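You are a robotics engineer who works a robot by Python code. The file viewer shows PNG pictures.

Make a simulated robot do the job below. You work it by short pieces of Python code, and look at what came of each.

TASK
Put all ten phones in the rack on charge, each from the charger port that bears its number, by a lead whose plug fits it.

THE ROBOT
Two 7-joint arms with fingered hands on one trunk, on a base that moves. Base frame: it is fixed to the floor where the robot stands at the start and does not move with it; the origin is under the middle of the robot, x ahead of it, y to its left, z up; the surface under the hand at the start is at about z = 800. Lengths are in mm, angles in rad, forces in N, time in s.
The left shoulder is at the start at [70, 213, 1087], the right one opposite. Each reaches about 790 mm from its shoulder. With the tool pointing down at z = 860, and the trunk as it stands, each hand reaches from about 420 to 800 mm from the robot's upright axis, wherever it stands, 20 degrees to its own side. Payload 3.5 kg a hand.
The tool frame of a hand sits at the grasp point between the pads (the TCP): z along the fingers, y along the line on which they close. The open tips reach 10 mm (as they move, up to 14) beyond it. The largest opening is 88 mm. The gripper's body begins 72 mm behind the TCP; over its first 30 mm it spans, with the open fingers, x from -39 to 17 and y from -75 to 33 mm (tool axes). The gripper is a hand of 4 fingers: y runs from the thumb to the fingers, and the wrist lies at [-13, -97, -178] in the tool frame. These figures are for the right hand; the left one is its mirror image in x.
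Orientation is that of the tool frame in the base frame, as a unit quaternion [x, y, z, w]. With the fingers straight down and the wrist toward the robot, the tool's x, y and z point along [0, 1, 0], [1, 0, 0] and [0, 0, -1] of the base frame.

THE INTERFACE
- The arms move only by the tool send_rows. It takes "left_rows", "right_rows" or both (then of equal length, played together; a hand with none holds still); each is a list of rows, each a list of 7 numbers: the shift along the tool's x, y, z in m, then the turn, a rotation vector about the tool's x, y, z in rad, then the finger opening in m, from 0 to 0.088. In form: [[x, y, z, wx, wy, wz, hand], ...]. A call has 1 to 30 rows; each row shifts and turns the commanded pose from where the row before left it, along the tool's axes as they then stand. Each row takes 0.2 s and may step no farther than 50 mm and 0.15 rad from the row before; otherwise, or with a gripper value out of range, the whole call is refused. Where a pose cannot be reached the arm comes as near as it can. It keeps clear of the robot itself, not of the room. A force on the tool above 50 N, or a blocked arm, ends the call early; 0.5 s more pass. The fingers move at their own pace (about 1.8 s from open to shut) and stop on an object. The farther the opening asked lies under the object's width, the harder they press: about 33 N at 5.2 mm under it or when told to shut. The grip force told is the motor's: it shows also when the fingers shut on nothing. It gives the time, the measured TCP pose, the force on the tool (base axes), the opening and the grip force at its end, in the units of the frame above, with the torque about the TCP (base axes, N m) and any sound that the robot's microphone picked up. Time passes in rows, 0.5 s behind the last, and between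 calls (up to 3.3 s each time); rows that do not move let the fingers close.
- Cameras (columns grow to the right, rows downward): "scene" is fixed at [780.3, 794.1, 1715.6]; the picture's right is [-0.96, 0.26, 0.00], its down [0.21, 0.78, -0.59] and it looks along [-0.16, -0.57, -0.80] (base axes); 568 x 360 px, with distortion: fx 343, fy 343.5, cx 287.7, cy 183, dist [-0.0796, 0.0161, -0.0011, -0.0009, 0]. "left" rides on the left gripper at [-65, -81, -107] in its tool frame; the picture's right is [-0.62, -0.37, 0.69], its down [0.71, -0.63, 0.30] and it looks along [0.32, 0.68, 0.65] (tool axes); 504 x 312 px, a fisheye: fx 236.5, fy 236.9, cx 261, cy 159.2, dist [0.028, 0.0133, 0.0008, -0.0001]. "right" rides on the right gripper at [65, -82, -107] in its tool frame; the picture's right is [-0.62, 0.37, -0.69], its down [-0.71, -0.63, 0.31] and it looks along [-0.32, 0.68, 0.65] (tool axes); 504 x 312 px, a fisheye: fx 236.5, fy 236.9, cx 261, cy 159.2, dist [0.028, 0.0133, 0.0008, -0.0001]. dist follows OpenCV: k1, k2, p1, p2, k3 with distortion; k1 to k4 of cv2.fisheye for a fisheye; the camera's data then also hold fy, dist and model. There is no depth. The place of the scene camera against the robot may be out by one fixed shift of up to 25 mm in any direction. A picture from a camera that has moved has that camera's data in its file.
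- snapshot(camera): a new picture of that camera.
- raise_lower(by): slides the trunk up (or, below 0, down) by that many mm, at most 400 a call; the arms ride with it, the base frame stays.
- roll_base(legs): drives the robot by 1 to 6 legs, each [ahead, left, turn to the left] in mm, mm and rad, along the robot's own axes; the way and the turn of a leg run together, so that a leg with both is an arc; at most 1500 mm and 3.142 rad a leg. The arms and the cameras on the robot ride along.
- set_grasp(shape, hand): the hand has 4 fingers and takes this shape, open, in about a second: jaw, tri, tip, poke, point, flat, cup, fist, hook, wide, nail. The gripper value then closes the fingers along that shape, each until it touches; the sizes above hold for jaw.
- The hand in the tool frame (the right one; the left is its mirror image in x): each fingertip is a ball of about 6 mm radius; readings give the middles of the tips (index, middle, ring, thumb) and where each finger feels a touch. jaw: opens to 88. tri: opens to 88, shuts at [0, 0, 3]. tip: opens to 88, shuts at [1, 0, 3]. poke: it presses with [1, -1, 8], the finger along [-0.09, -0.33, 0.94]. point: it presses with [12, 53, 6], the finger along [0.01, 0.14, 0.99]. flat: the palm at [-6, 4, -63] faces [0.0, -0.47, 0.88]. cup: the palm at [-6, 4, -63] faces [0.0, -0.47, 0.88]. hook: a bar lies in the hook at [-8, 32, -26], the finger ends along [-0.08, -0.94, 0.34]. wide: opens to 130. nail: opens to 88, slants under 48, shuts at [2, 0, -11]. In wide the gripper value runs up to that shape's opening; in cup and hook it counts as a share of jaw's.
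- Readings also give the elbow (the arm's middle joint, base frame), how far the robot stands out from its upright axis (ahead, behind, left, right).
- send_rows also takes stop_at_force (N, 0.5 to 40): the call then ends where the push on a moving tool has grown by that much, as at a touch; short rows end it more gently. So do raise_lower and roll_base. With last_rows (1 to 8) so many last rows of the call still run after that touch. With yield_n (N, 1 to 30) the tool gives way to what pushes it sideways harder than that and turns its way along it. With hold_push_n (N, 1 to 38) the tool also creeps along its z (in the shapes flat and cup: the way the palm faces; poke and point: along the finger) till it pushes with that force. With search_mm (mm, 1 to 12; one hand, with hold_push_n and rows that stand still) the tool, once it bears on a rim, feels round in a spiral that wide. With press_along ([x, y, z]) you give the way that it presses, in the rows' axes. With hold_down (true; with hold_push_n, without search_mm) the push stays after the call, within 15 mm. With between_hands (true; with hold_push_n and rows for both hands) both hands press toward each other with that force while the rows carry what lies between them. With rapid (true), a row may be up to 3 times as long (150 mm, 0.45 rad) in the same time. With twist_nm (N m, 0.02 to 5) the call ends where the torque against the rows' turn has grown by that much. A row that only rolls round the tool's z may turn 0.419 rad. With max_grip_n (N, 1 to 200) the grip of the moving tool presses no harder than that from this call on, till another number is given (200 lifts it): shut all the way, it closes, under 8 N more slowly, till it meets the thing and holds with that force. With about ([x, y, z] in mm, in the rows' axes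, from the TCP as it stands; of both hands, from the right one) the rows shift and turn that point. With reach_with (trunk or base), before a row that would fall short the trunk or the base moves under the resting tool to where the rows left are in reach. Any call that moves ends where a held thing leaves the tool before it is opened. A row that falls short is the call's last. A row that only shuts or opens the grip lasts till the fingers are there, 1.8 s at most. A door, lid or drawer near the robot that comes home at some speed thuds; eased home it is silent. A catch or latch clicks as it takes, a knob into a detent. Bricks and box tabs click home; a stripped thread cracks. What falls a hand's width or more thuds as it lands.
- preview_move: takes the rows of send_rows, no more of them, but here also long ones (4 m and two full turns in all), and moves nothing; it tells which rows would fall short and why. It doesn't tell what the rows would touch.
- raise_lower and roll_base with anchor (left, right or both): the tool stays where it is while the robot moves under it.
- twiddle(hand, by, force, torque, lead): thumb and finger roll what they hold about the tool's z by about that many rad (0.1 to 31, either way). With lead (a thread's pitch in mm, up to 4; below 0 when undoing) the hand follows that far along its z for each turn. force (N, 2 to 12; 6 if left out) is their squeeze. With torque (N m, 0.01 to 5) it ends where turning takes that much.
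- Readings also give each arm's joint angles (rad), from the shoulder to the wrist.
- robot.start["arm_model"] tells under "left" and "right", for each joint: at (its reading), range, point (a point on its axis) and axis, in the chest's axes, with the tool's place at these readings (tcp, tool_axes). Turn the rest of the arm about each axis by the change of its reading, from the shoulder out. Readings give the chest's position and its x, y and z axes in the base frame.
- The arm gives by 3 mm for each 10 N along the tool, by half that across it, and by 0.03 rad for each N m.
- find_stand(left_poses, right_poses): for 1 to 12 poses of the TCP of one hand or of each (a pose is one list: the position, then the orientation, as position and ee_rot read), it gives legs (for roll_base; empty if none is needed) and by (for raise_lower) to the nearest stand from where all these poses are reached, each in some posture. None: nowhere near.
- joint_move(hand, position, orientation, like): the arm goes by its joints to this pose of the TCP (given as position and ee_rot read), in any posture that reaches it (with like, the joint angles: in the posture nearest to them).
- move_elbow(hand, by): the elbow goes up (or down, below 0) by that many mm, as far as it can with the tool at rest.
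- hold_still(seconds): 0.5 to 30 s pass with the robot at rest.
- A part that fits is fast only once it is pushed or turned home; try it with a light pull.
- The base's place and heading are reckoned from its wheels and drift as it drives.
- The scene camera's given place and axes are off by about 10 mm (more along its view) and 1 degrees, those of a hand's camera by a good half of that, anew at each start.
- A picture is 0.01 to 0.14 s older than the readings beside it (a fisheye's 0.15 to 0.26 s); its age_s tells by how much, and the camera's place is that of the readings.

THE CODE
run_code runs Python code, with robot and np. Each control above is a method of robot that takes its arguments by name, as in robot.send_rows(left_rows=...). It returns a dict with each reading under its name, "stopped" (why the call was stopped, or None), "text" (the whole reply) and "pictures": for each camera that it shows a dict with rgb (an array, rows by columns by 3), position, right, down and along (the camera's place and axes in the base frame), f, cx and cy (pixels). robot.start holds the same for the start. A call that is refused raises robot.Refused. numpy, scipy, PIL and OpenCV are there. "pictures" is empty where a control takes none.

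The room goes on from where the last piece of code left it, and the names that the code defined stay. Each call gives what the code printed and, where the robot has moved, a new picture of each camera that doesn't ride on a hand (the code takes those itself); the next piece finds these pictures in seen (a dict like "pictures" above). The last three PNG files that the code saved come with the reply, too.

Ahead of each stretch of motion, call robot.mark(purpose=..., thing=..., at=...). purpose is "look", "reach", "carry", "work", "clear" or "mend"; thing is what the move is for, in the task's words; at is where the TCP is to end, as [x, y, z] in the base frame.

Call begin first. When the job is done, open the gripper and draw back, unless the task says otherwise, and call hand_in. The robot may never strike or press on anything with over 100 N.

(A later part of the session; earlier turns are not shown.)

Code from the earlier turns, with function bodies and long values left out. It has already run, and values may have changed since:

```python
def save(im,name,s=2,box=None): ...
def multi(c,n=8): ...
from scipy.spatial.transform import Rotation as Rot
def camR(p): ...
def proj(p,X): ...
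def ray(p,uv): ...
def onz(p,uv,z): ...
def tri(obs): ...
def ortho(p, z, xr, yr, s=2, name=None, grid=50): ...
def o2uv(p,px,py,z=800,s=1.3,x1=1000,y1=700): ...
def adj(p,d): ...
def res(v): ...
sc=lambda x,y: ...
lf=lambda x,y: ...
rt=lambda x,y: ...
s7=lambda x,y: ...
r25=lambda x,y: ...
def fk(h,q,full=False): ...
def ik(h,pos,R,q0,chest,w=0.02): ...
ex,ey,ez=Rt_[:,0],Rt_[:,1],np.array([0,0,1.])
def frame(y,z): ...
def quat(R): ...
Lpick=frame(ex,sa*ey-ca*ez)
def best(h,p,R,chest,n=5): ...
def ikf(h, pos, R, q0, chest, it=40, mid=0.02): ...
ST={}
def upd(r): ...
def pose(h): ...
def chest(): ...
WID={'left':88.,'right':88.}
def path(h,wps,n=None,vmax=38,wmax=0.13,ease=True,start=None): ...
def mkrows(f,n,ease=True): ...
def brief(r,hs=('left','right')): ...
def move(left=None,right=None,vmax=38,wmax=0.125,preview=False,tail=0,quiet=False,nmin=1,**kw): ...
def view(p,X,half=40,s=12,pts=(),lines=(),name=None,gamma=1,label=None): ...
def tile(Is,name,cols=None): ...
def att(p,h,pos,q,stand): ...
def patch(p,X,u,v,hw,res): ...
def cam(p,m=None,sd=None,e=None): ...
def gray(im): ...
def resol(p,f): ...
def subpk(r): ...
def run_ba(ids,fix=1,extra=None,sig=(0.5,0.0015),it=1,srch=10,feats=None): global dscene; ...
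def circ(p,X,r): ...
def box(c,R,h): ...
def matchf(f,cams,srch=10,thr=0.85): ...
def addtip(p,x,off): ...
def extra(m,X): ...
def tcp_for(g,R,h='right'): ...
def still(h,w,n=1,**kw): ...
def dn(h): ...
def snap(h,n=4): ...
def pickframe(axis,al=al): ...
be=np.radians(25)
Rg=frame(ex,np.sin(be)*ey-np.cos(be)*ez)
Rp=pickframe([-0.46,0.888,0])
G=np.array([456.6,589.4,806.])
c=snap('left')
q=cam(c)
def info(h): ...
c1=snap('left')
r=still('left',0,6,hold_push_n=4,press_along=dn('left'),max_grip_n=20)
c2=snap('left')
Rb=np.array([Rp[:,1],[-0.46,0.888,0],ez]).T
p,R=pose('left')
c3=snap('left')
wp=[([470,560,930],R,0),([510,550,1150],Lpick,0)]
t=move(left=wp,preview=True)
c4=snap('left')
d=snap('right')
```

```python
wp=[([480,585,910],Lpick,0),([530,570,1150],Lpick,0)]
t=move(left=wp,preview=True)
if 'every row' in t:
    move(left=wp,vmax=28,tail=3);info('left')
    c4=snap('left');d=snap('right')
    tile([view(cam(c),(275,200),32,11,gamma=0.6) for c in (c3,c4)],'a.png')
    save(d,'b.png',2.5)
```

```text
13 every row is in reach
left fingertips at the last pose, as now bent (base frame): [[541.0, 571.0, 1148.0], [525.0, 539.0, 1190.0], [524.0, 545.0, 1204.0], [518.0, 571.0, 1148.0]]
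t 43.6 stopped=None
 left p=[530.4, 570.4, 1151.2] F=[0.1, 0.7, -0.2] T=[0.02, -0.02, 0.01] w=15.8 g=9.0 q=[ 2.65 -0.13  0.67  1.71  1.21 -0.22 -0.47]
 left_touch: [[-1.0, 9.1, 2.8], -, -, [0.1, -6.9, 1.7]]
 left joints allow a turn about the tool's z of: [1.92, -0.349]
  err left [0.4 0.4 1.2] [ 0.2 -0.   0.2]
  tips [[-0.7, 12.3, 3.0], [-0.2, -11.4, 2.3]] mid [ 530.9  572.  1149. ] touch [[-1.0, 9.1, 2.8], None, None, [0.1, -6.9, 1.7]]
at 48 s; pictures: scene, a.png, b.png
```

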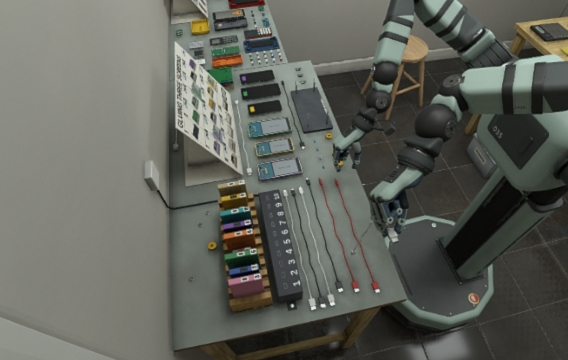

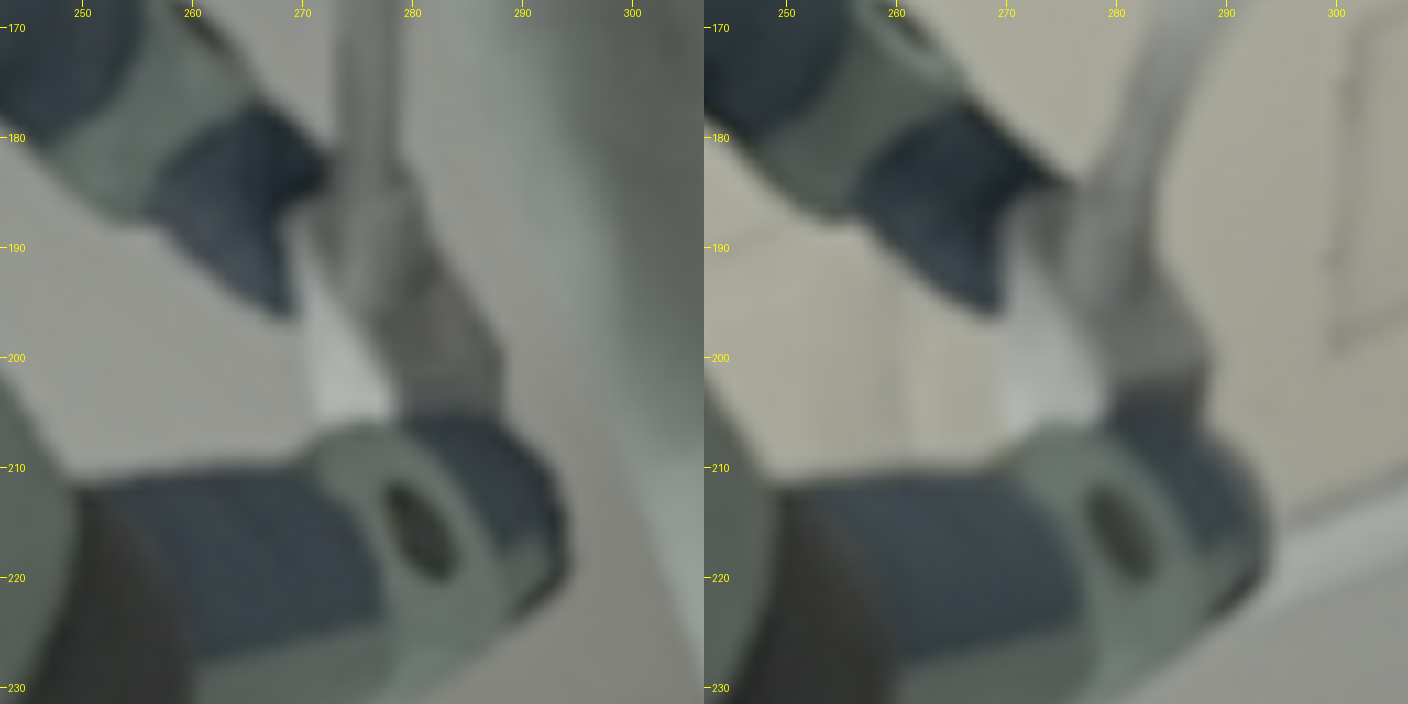

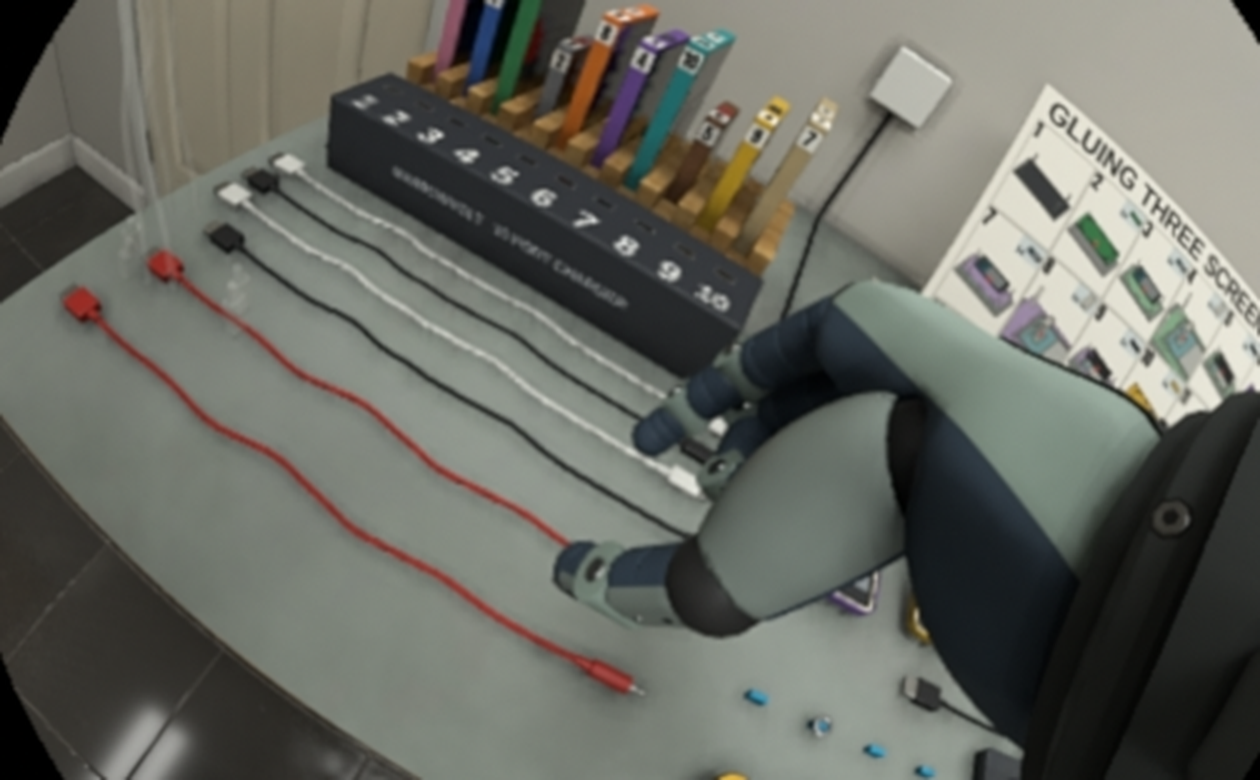

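```python
Is=[];Js=[]
for i in range(3):
    r=robot.snapshot(camera='right');d=r['pictures']['right'];print(r['text'][:80])
    Is.append(view(d,(70,80),60,4))
    c=robot.snapshot(camera='left')['pictures']['left'];Js.append(view(c,(275,200),30,8,gamma=0.6))
tile(Is+Js,'a.png',3)
s_=multi('scene',1);save(s_,'b.png',8,(320,170,440,280))
r=upd(robot.hold_still(seconds=0.5));brief(r)
```

```text
taken
taken
taken
t 54.5 stopped=None
 left p=[530.5, 570.4, 1151.0] F=[0.0, -0.9, -0.1] T=[0.01, -0.03, -0.02] w=16.2 g=9.0 q=[ 2.65 -0.13  0.67  1.71  1.21 -0.22 -0.47]
 right p=[480.9, 261.9, 941.3] F=[-0.4, -0.9, -0.4] T=[0.02, -0.03, 0.01] w=32.1 g=0.1 q=[ 2.31  0.67  0.44  2.21  0.22  0.4  -0.19]
 left_touch: [[0.0, 7.9, 1.6], -, -, [-0.4, -8.8, 2.3]]
at 54 s; pictures: scene, a.png, b.png
```

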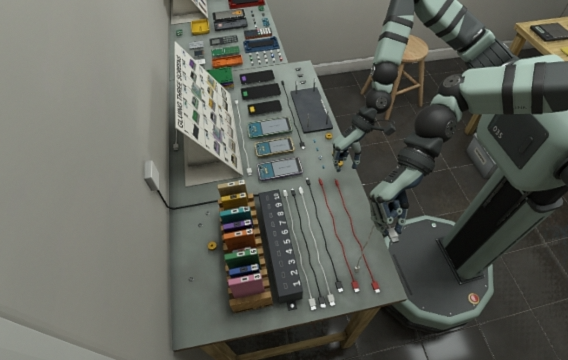

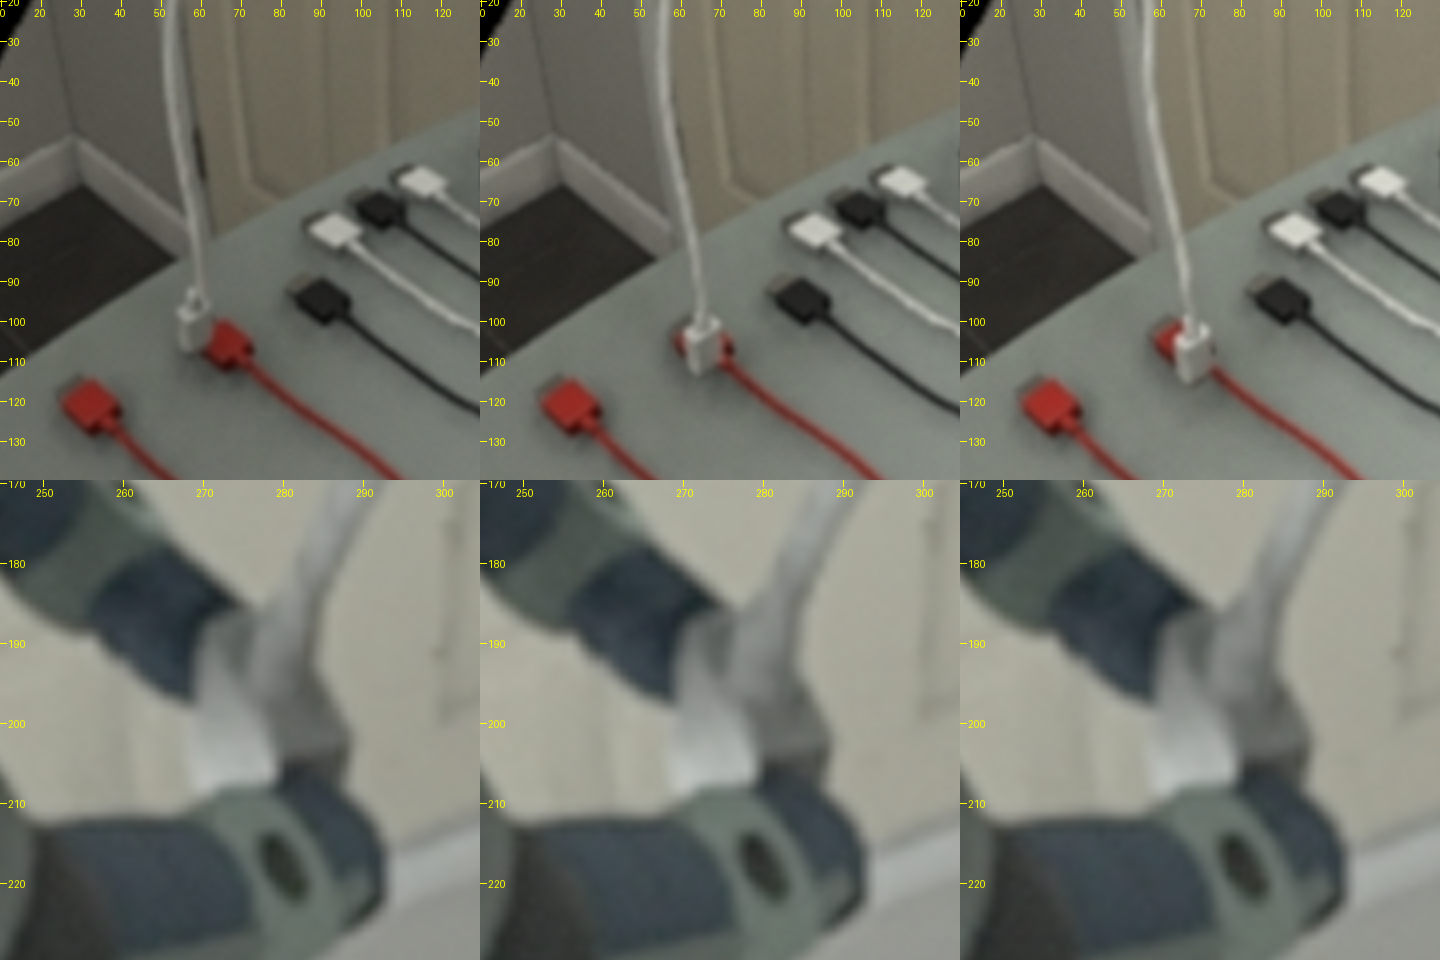

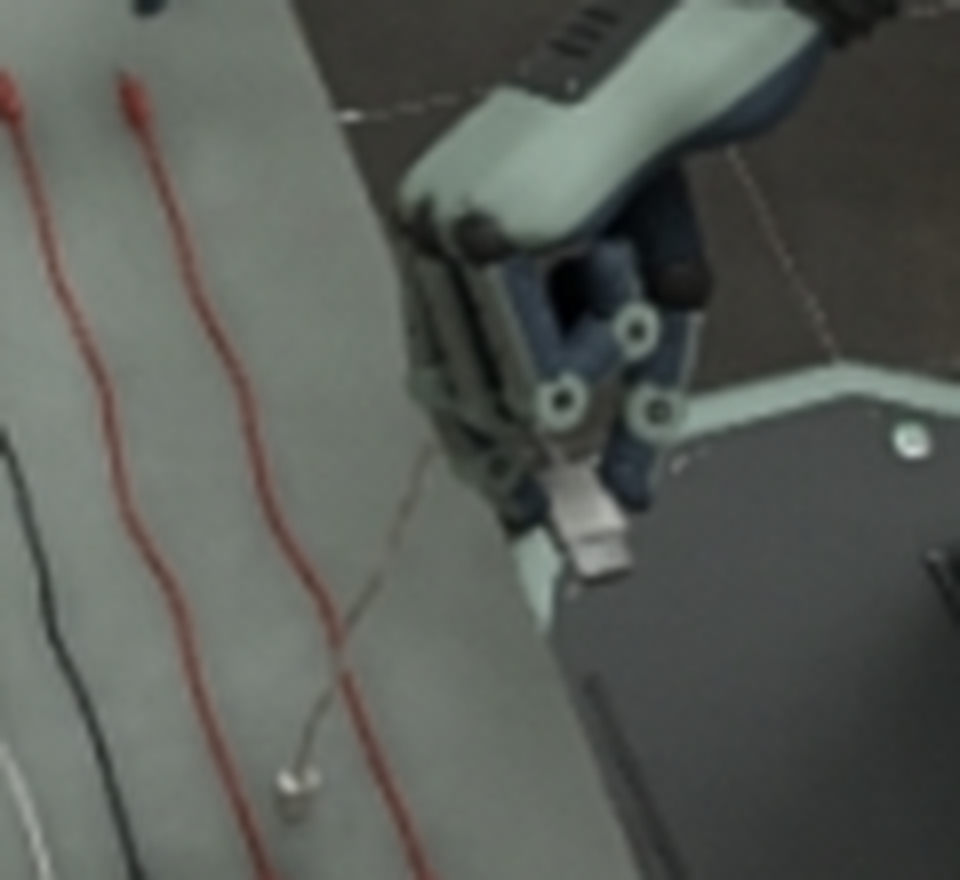

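```python
r=still('left',0,10,max_grip_n=200);brief(r,['left']);info('left')
Is=[];Js=[];DD=[]
for i in range(3):
    d=snap('right',1);DD.append(d)
    Is.append(view(d,(70,100),30,8))
    c=robot.snapshot(camera='left')['pictures']['left'];Js.append(view(c,(275,200),30,8,gamma=0.6))
tile(Is+Js,'a.png',3)
s_=multi('scene',1);save(s_,'b.png',8,(320,170,440,280))
```

```text
t 56.7 stopped=None
 left p=[530.5, 570.4, 1151.0] F=[-0.4, 0.5, -0.2] T=[0.0, -0.06, 0.04] w=13.3 g=14.6 q=[ 2.65 -0.13  0.67  1.71  1.21 -0.22 -0.47]
 left_touch: [[-4.8, 8.9, 2.2], -, -, [5.7, -3.8, 1.7]]
 left joints allow a turn about the tool's z of: [1.92, -0.349]
  tips [[-6.3, 10.5, 3.3], [7.9, -7.1, -0.6]] mid [ 532.3  571.9 1150.6] touch [[-4.8, 8.9, 2.2], None, None, [5.7, -3.8, 1.7]]
at 61 s; pictures: scene, a.png, b.png
```

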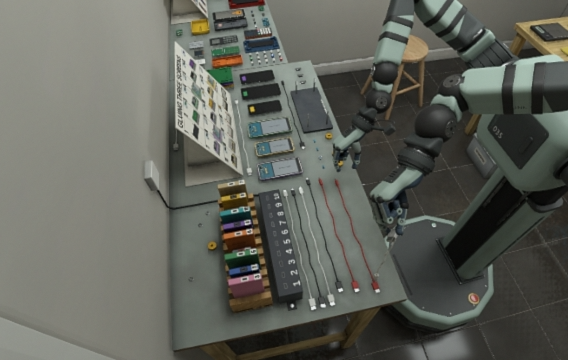

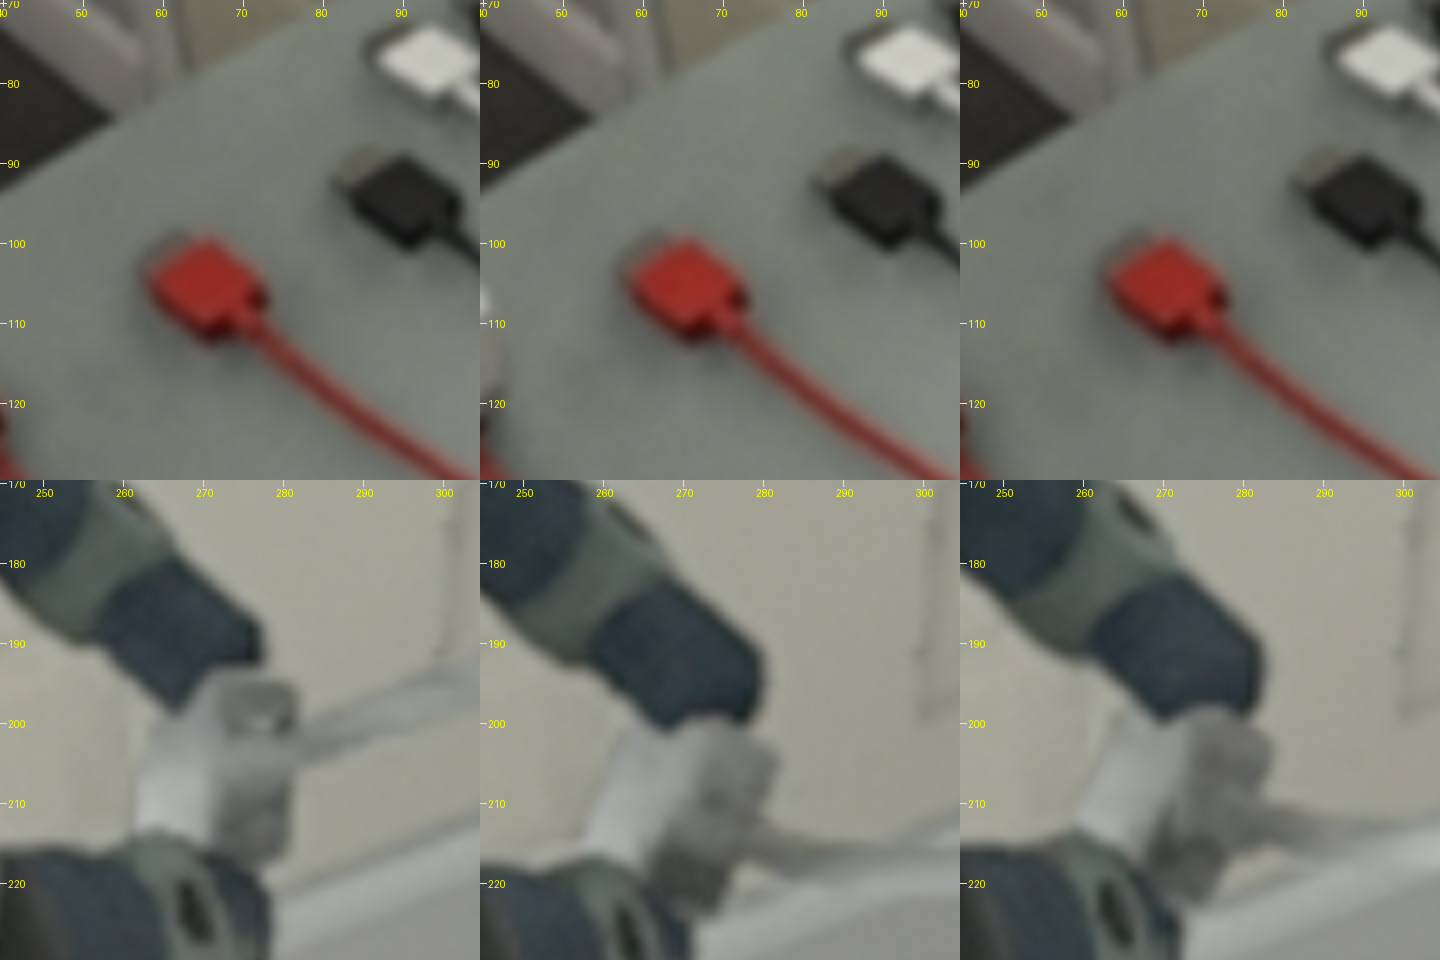

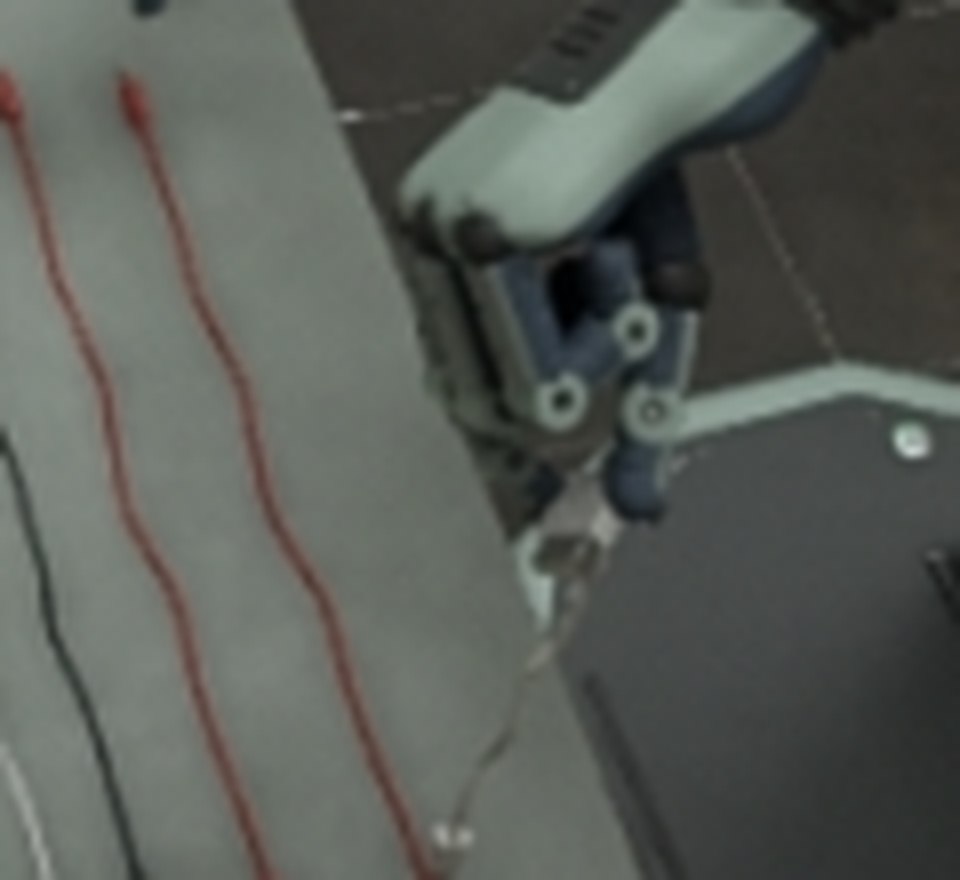

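```python
robot.mark(purpose='mend',thing='white lead',at=[530,570,1150])
r=still('left',0,3,max_grip_n=12);brief(r,['left']);info('left')
c=snap('left',1);d=snap('right',1)
tile([view(c,(275,200),40,8,gamma=0.6),view(d,(70,100),80,4)],'a.png')
s_=multi('scene',1);save(s_,'b.png',8,(320,170,440,300))
```

```text
t 62.7 stopped=None
 left p=[530.5, 570.4, 1151.0] F=[0.4, 0.3, -1.0] T=[0.02, -0.02, 0.04] w=6.7 g=6.5 q=[ 2.65 -0.13  0.67  1.71  1.21 -0.22 -0.47]
 left_touch: [[0.2, 7.6, 3.7], -, -, [7.4, -7.9, 1.1]]
 left joints allow a turn about the tool's z of: [1.92, -0.349]
  tips [[-1.9, 9.3, 3.4], [7.7, -11.8, 2.2]] mid [ 529.4  574.5 1151.1] touch [[0.2, 7.6, 3.7], None, None, [7.4, -7.9, 1.1]]
at 65 s; pictures: scene, a.png, b.png
```

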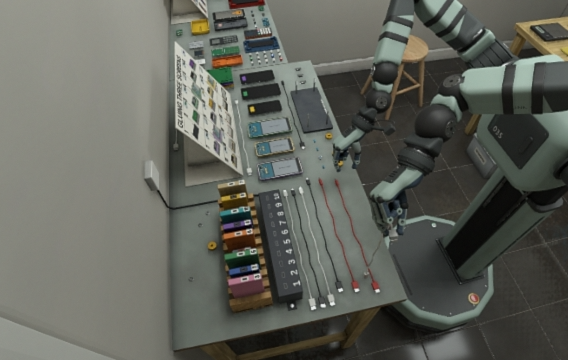

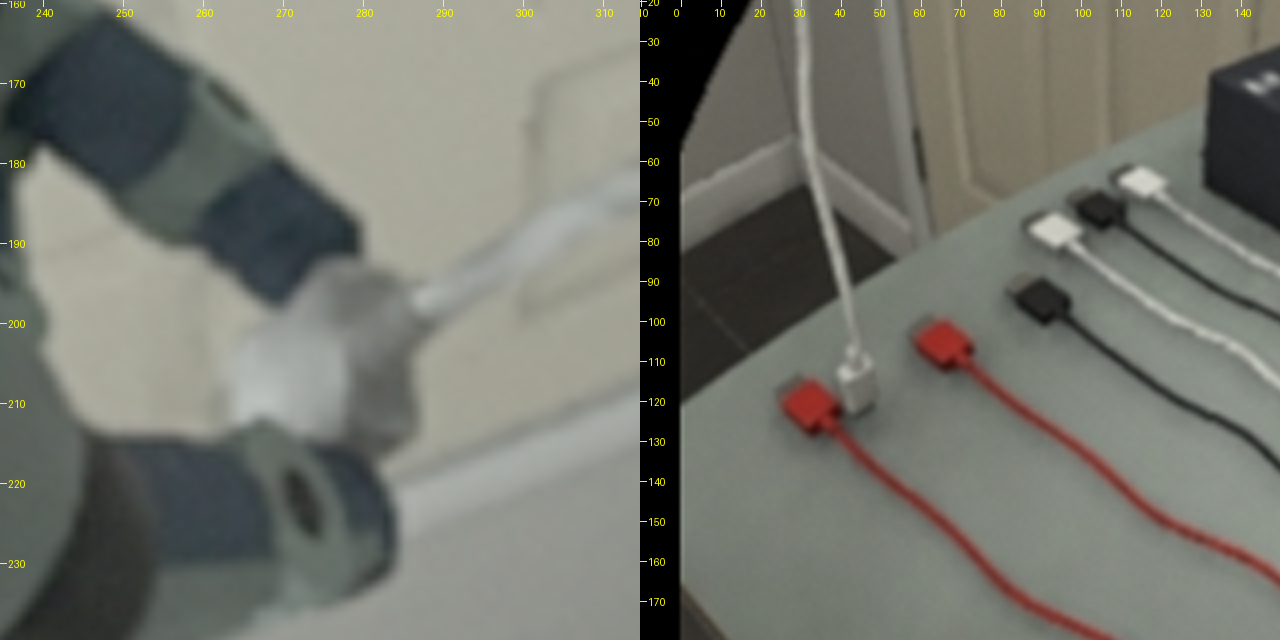

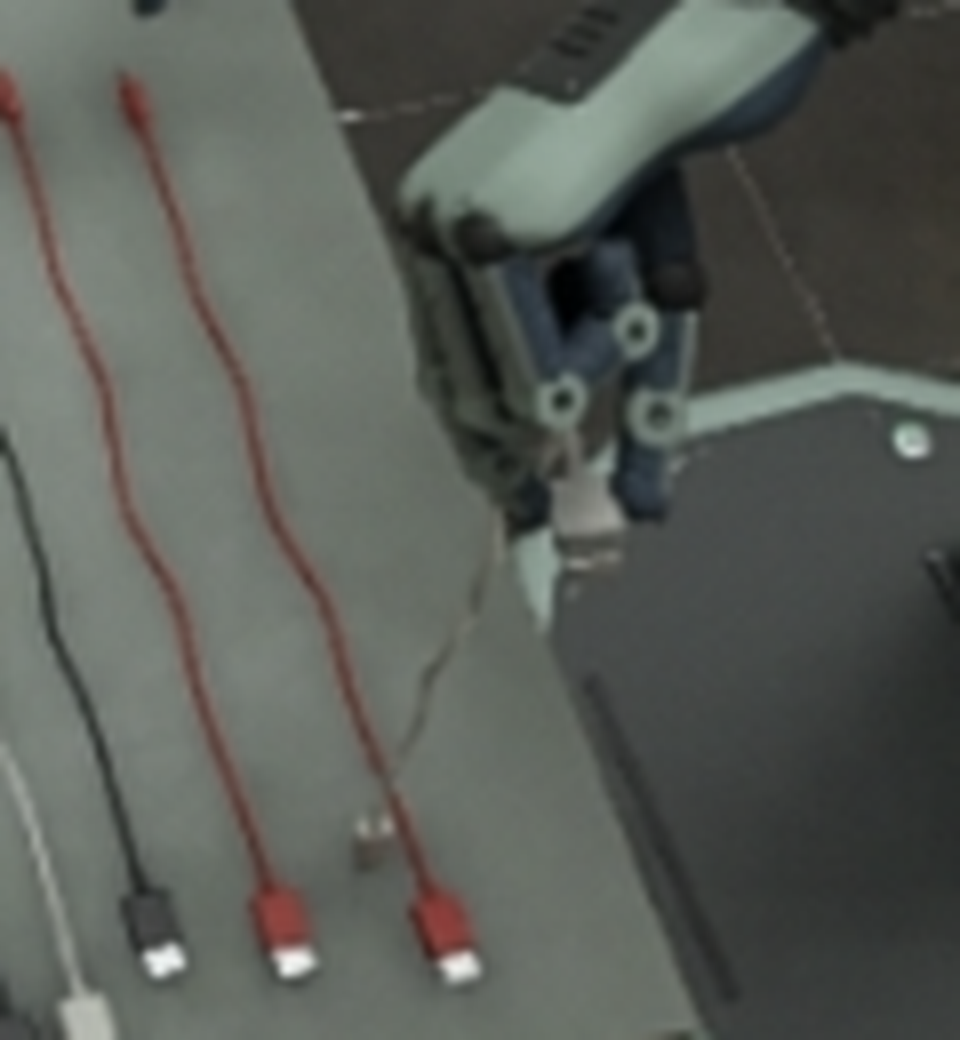

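```python
# ring knuckle geometry from the scene picture
t,R=pose('left');S=cam(s_)
def onplane(p,uv,X0,n):
    r=ray(p,uv);return p['position']+r*((X0-p['position'])@n)/(r@n)
z8=lambda x,y:(320+x/8-.44,170+y/8-.44)
tm=proj(S,t+R@np.array([-1.9,9.3,3.4]));print('index tip px',(tm-np.array([320,170])+.44)*8, 'thumb',(proj(S,t+R@np.array([7.7,-11.8,2.2]))-np.array([320,170])+.44)*8)
for n,uv in dict(PIP=(562,400),DIP=(635,330),MCP=(490,235)).items(): print(n,(R.T@(onplane(S,z8(*uv),t+R@np.array([28,0,0]),R[:,0])-t)).round(1))
robot.mark(purpose='mend',thing='white lead',at=[458,560,812])
Lv=frame(ex,-ez)
move(left=([455,340,1160],Lv,0),right=([500,110,960],Rg,34),preview=True)
```

```text
index tip px [534.843 506.856] thumb [638.502 495.34 ]
PIP [ 28.   12.7 -30.3]
DIP [ 28.   -5.6 -42.5]
MCP [ 28.   25.  -69.4]
8 every row is in reach
left fingertips at the last pose, as now bent (base frame): [[463.0, 338.0, 1158.0], [451.0, 347.0, 1210.0], [450.0, 362.0, 1216.0], [441.0, 349.0, 1159.0]]
right fingertips at the last pose, as now bent (base frame): [[523.0, 110.0, 956.0], [496.0, 87.0, 994.0], [492.0, 71.0, 994.0], [476.0, 111.0, 958.0]]
at 65 s; pictures: scene
```

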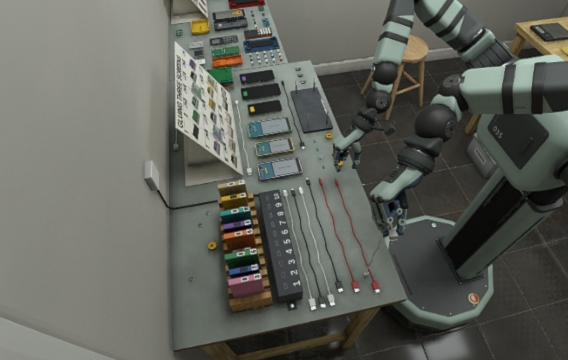

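```python
move(left=([470,330,1160],Lv,0),right=([500,90,980],Rg,34),vmax=18,wmax=0.07,tail=3);info('left')
r=upd(robot.hold_still(seconds=3))
s_=multi('scene',1);save(s_,'a.png',6,(290,80,450,260))
c=snap('left',1);d=snap('right',1);save(d,'b.png',2);view(c,(275,200),40,8,gamma=0.6,name='c.png')
```

```text
t 69.0 stopped=None
 left p=[467.5, 331.1, 1160.2] F=[-0.7, 0.0, 0.1] T=[0.01, -0.03, -0.02] w=7.2 g=5.8 q=[ 2.63 -0.09  1.14  1.59  1.06 -0.4   0.1 ]
 right p=[498.7, 89.9, 980.3] F=[0.3, 0.4, 0.1] T=[0.01, 0.03, 0.0] w=32.1 g=0.1 q=[ 2.71  1.05  0.08  1.97  0.26 -0.1  -0.61]
 left_touch: [[-0.7, 7.3, 2.7], -, -, [5.8, -7.9, 2.2]]
 left joints allow a turn about the tool's z of: [2.793, -0.349]
 right joints allow a turn about the tool's z of: [4.538, -3.665]
  err left [-2.5  1.1  0.2] [-0.3  0.2 -0. ]
  err right [-1.3 -0.1  0.3] [ 0.1 -0.  -0.1]
  tips [[-2.3, 10.2, 3.5], [7.7, -11.8, 2.2]] mid [ 466.8  333.8 1157.3] touch [[-0.7, 7.3, 2.7], None, None, [5.8, -7.9, 2.2]]
at 73 s; pictures: scene, a.png, b.png, c.png
```

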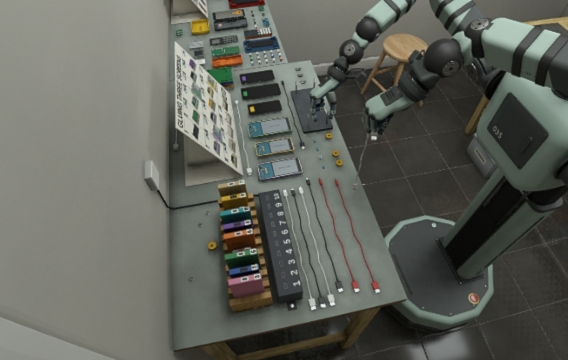

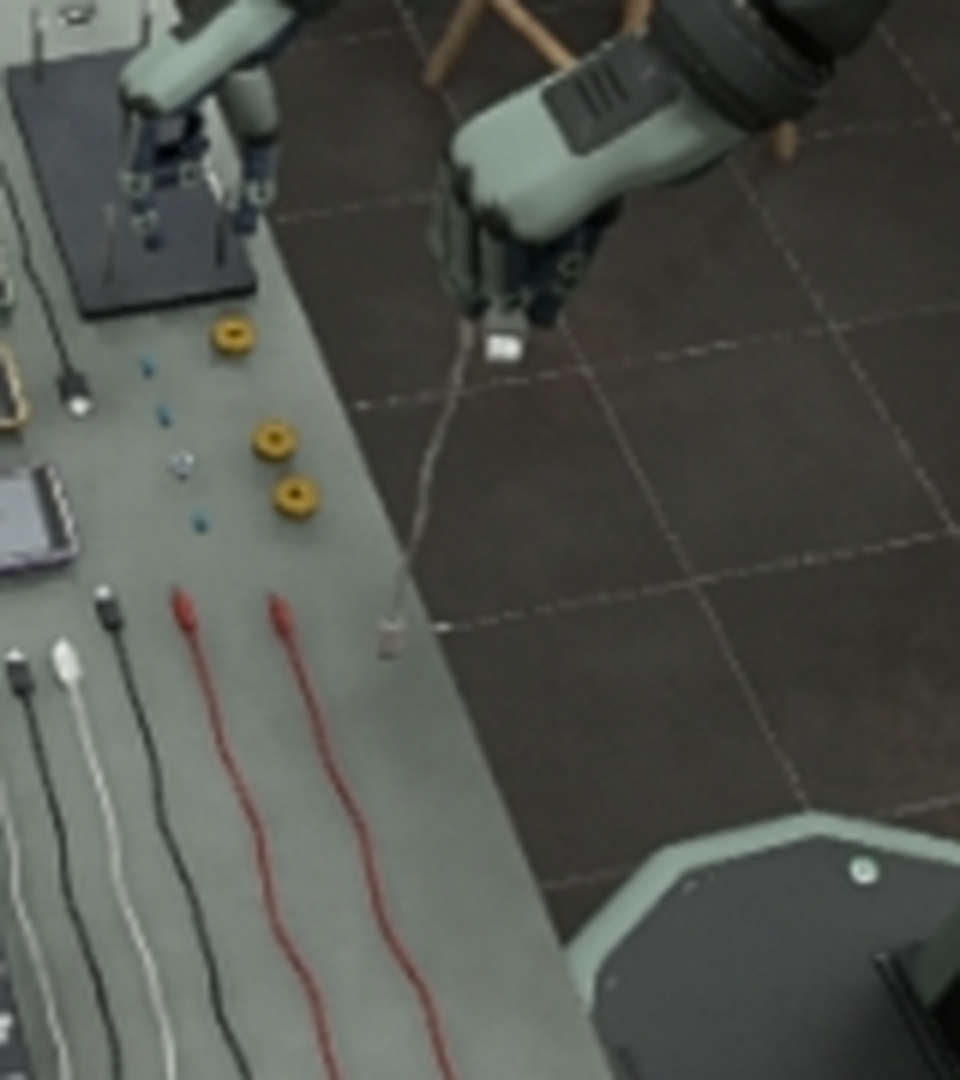

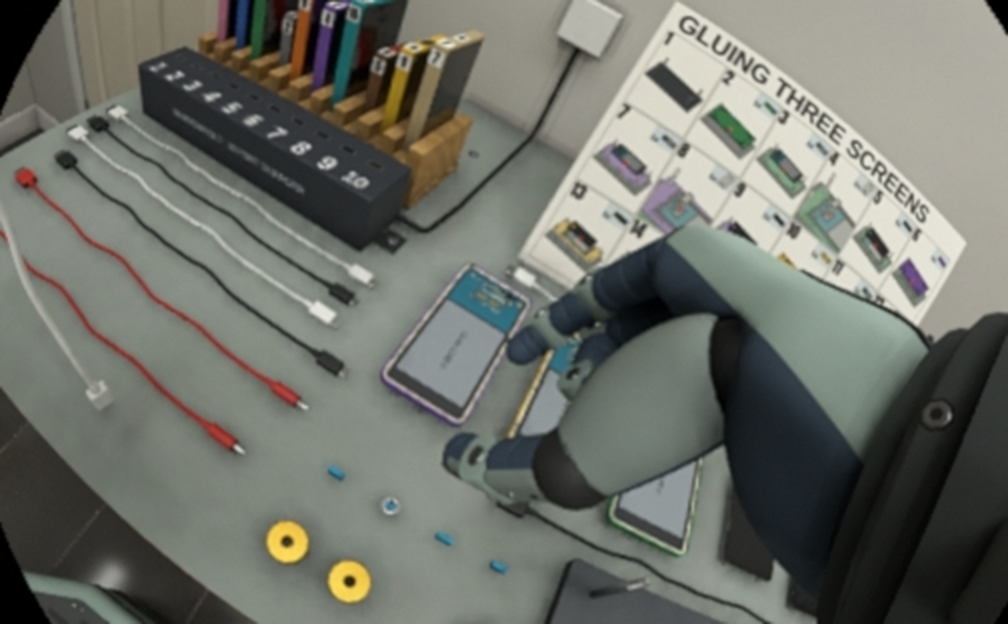

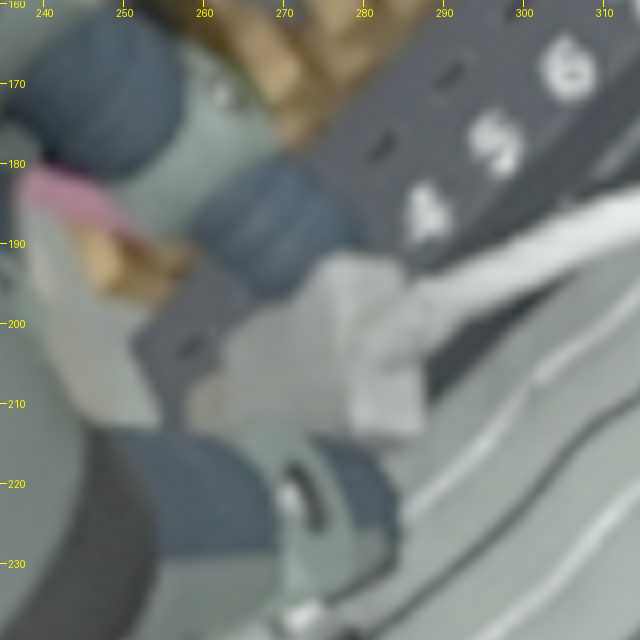

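```python
X,e=tri([(cam(s_),(354.6,185.9)),(cam(d),(48.8,197.2))]);print(X,e)
dx=452-X[0];dz=X[2]-815
p,R=pose('left');print(p+[dx,0,-dz])
wp=[(p+[dx,5,-dz],Lv,0),([462,395,1085],Lv,0),([460,480,990],Lv,0),([460,540,890],Lv,0),([462,560,825],Lv,0)]
move(left=wp,vmax=22,quiet=True)
r=move(left=([462,560,806],Lv,0),vmax=4,stop_at_force=3)
c=snap('left',1);view(c,(275,200),40,8,gamma=0.6,name='c.png')
s_=multi('scene',1);save(s_,'a.png',6,(290,160,450,320))
```

```text
[443.642 274.99  851.91 ] [array([0.1, 0. ]), array([ 0.2, -0.1])]
[ 475.758  331.4   1123.59 ]
t 80.0 stopped=stopped in row 6 (left hand): the force on the tool changed by as much as was asked; the commanded pose now lies on the row's line, as far along as the tool got
 left p=[463.0, 561.6, 810.0] F=[-0.5, -0.6, 0.6] T=[0.03, 0.01, 0.0] w=7.4 g=9.6 q=[ 1.9   0.44  0.56  2.07  0.52  0.72 -0.26]
 left_touch: [[-0.7, 6.2, 3.4], -, -, [9.3, -6.9, 0.5]]
 left joints allow a turn about the tool's z of: [3.491, -4.014]
 stopped in row 6 (left hand): the force on the tool changed by as much as was asked; the commanded pose now lies on the row's line, as far along as the tool got
  err left [1.  1.6 4. ] [-0.2  0.2 -0. ]
at 80 s; pictures: scene, c.png, a.png
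```

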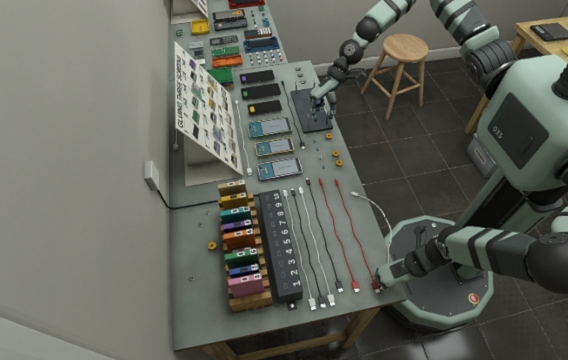

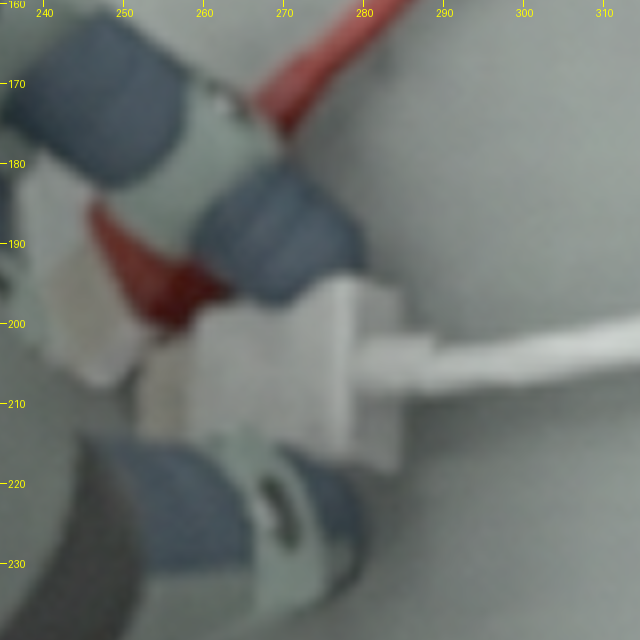

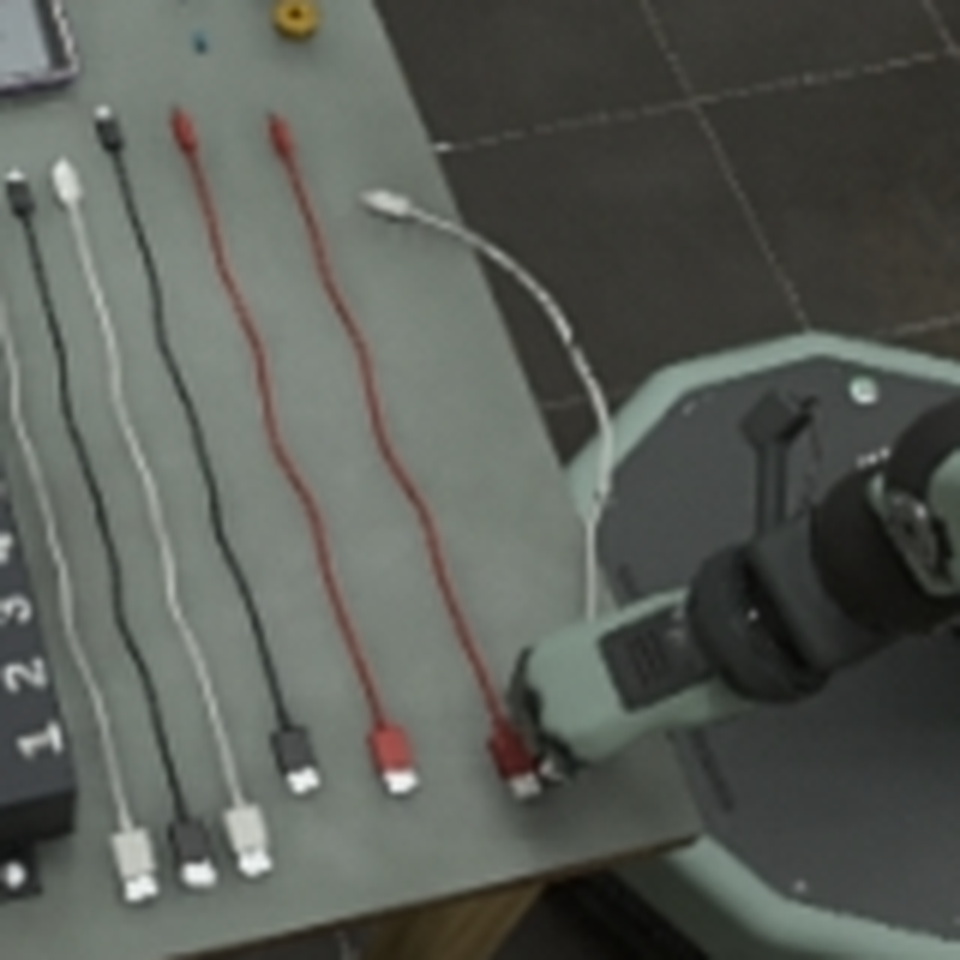

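```python
Rz=lambda a:Rot.from_rotvec([0,0,a]).as_matrix()
Lv2=Rz(np.radians(32))@Lv
move(left=[([461,566,816],Rz(0.15)@Lv,0),([456,580,815],Lv2,0)],vmax=8,wmax=0.1,quiet=True)
r=move(left=([456,580,806],Lv2,0),vmax=4,stop_at_force=3,quiet=True)
s_=multi('scene',1);save(s_,'a.png',6,(290,160,450,320))
c=snap('left',1);view(c,(275,200),60,6,gamma=0.6,name='c.png')
```

```text
t 83.2 stopped=stopped in row 4 (left hand): the force on the tool changed by as much as was asked; the commanded pose now lies on the row's line, as far along as the tool got
 left p=[456.7, 579.6, 809.6] F=[0.4, 0.4, 0.6] T=[0.04, 0.0, 0.01] w=7.8 g=7.1 q=[1.83 0.24 0.7  2.   1.13 0.61 0.7 ]
 left_touch: [[0.2, 5.0, 2.9], -, -, [7.0, -8.1, 1.5]]
 left joints allow a turn about the tool's z of: [4.189, -3.491]
 stopped in row 4 (left hand): the force on the tool changed by as much as was asked; the commanded pose now lies on the row's line, as far along as the tool got
  err left [ 0.7 -0.4  3.6] [ 0.1 -0.2 -0.4]
at 83 s; pictures: scene, a.png, c.png
```

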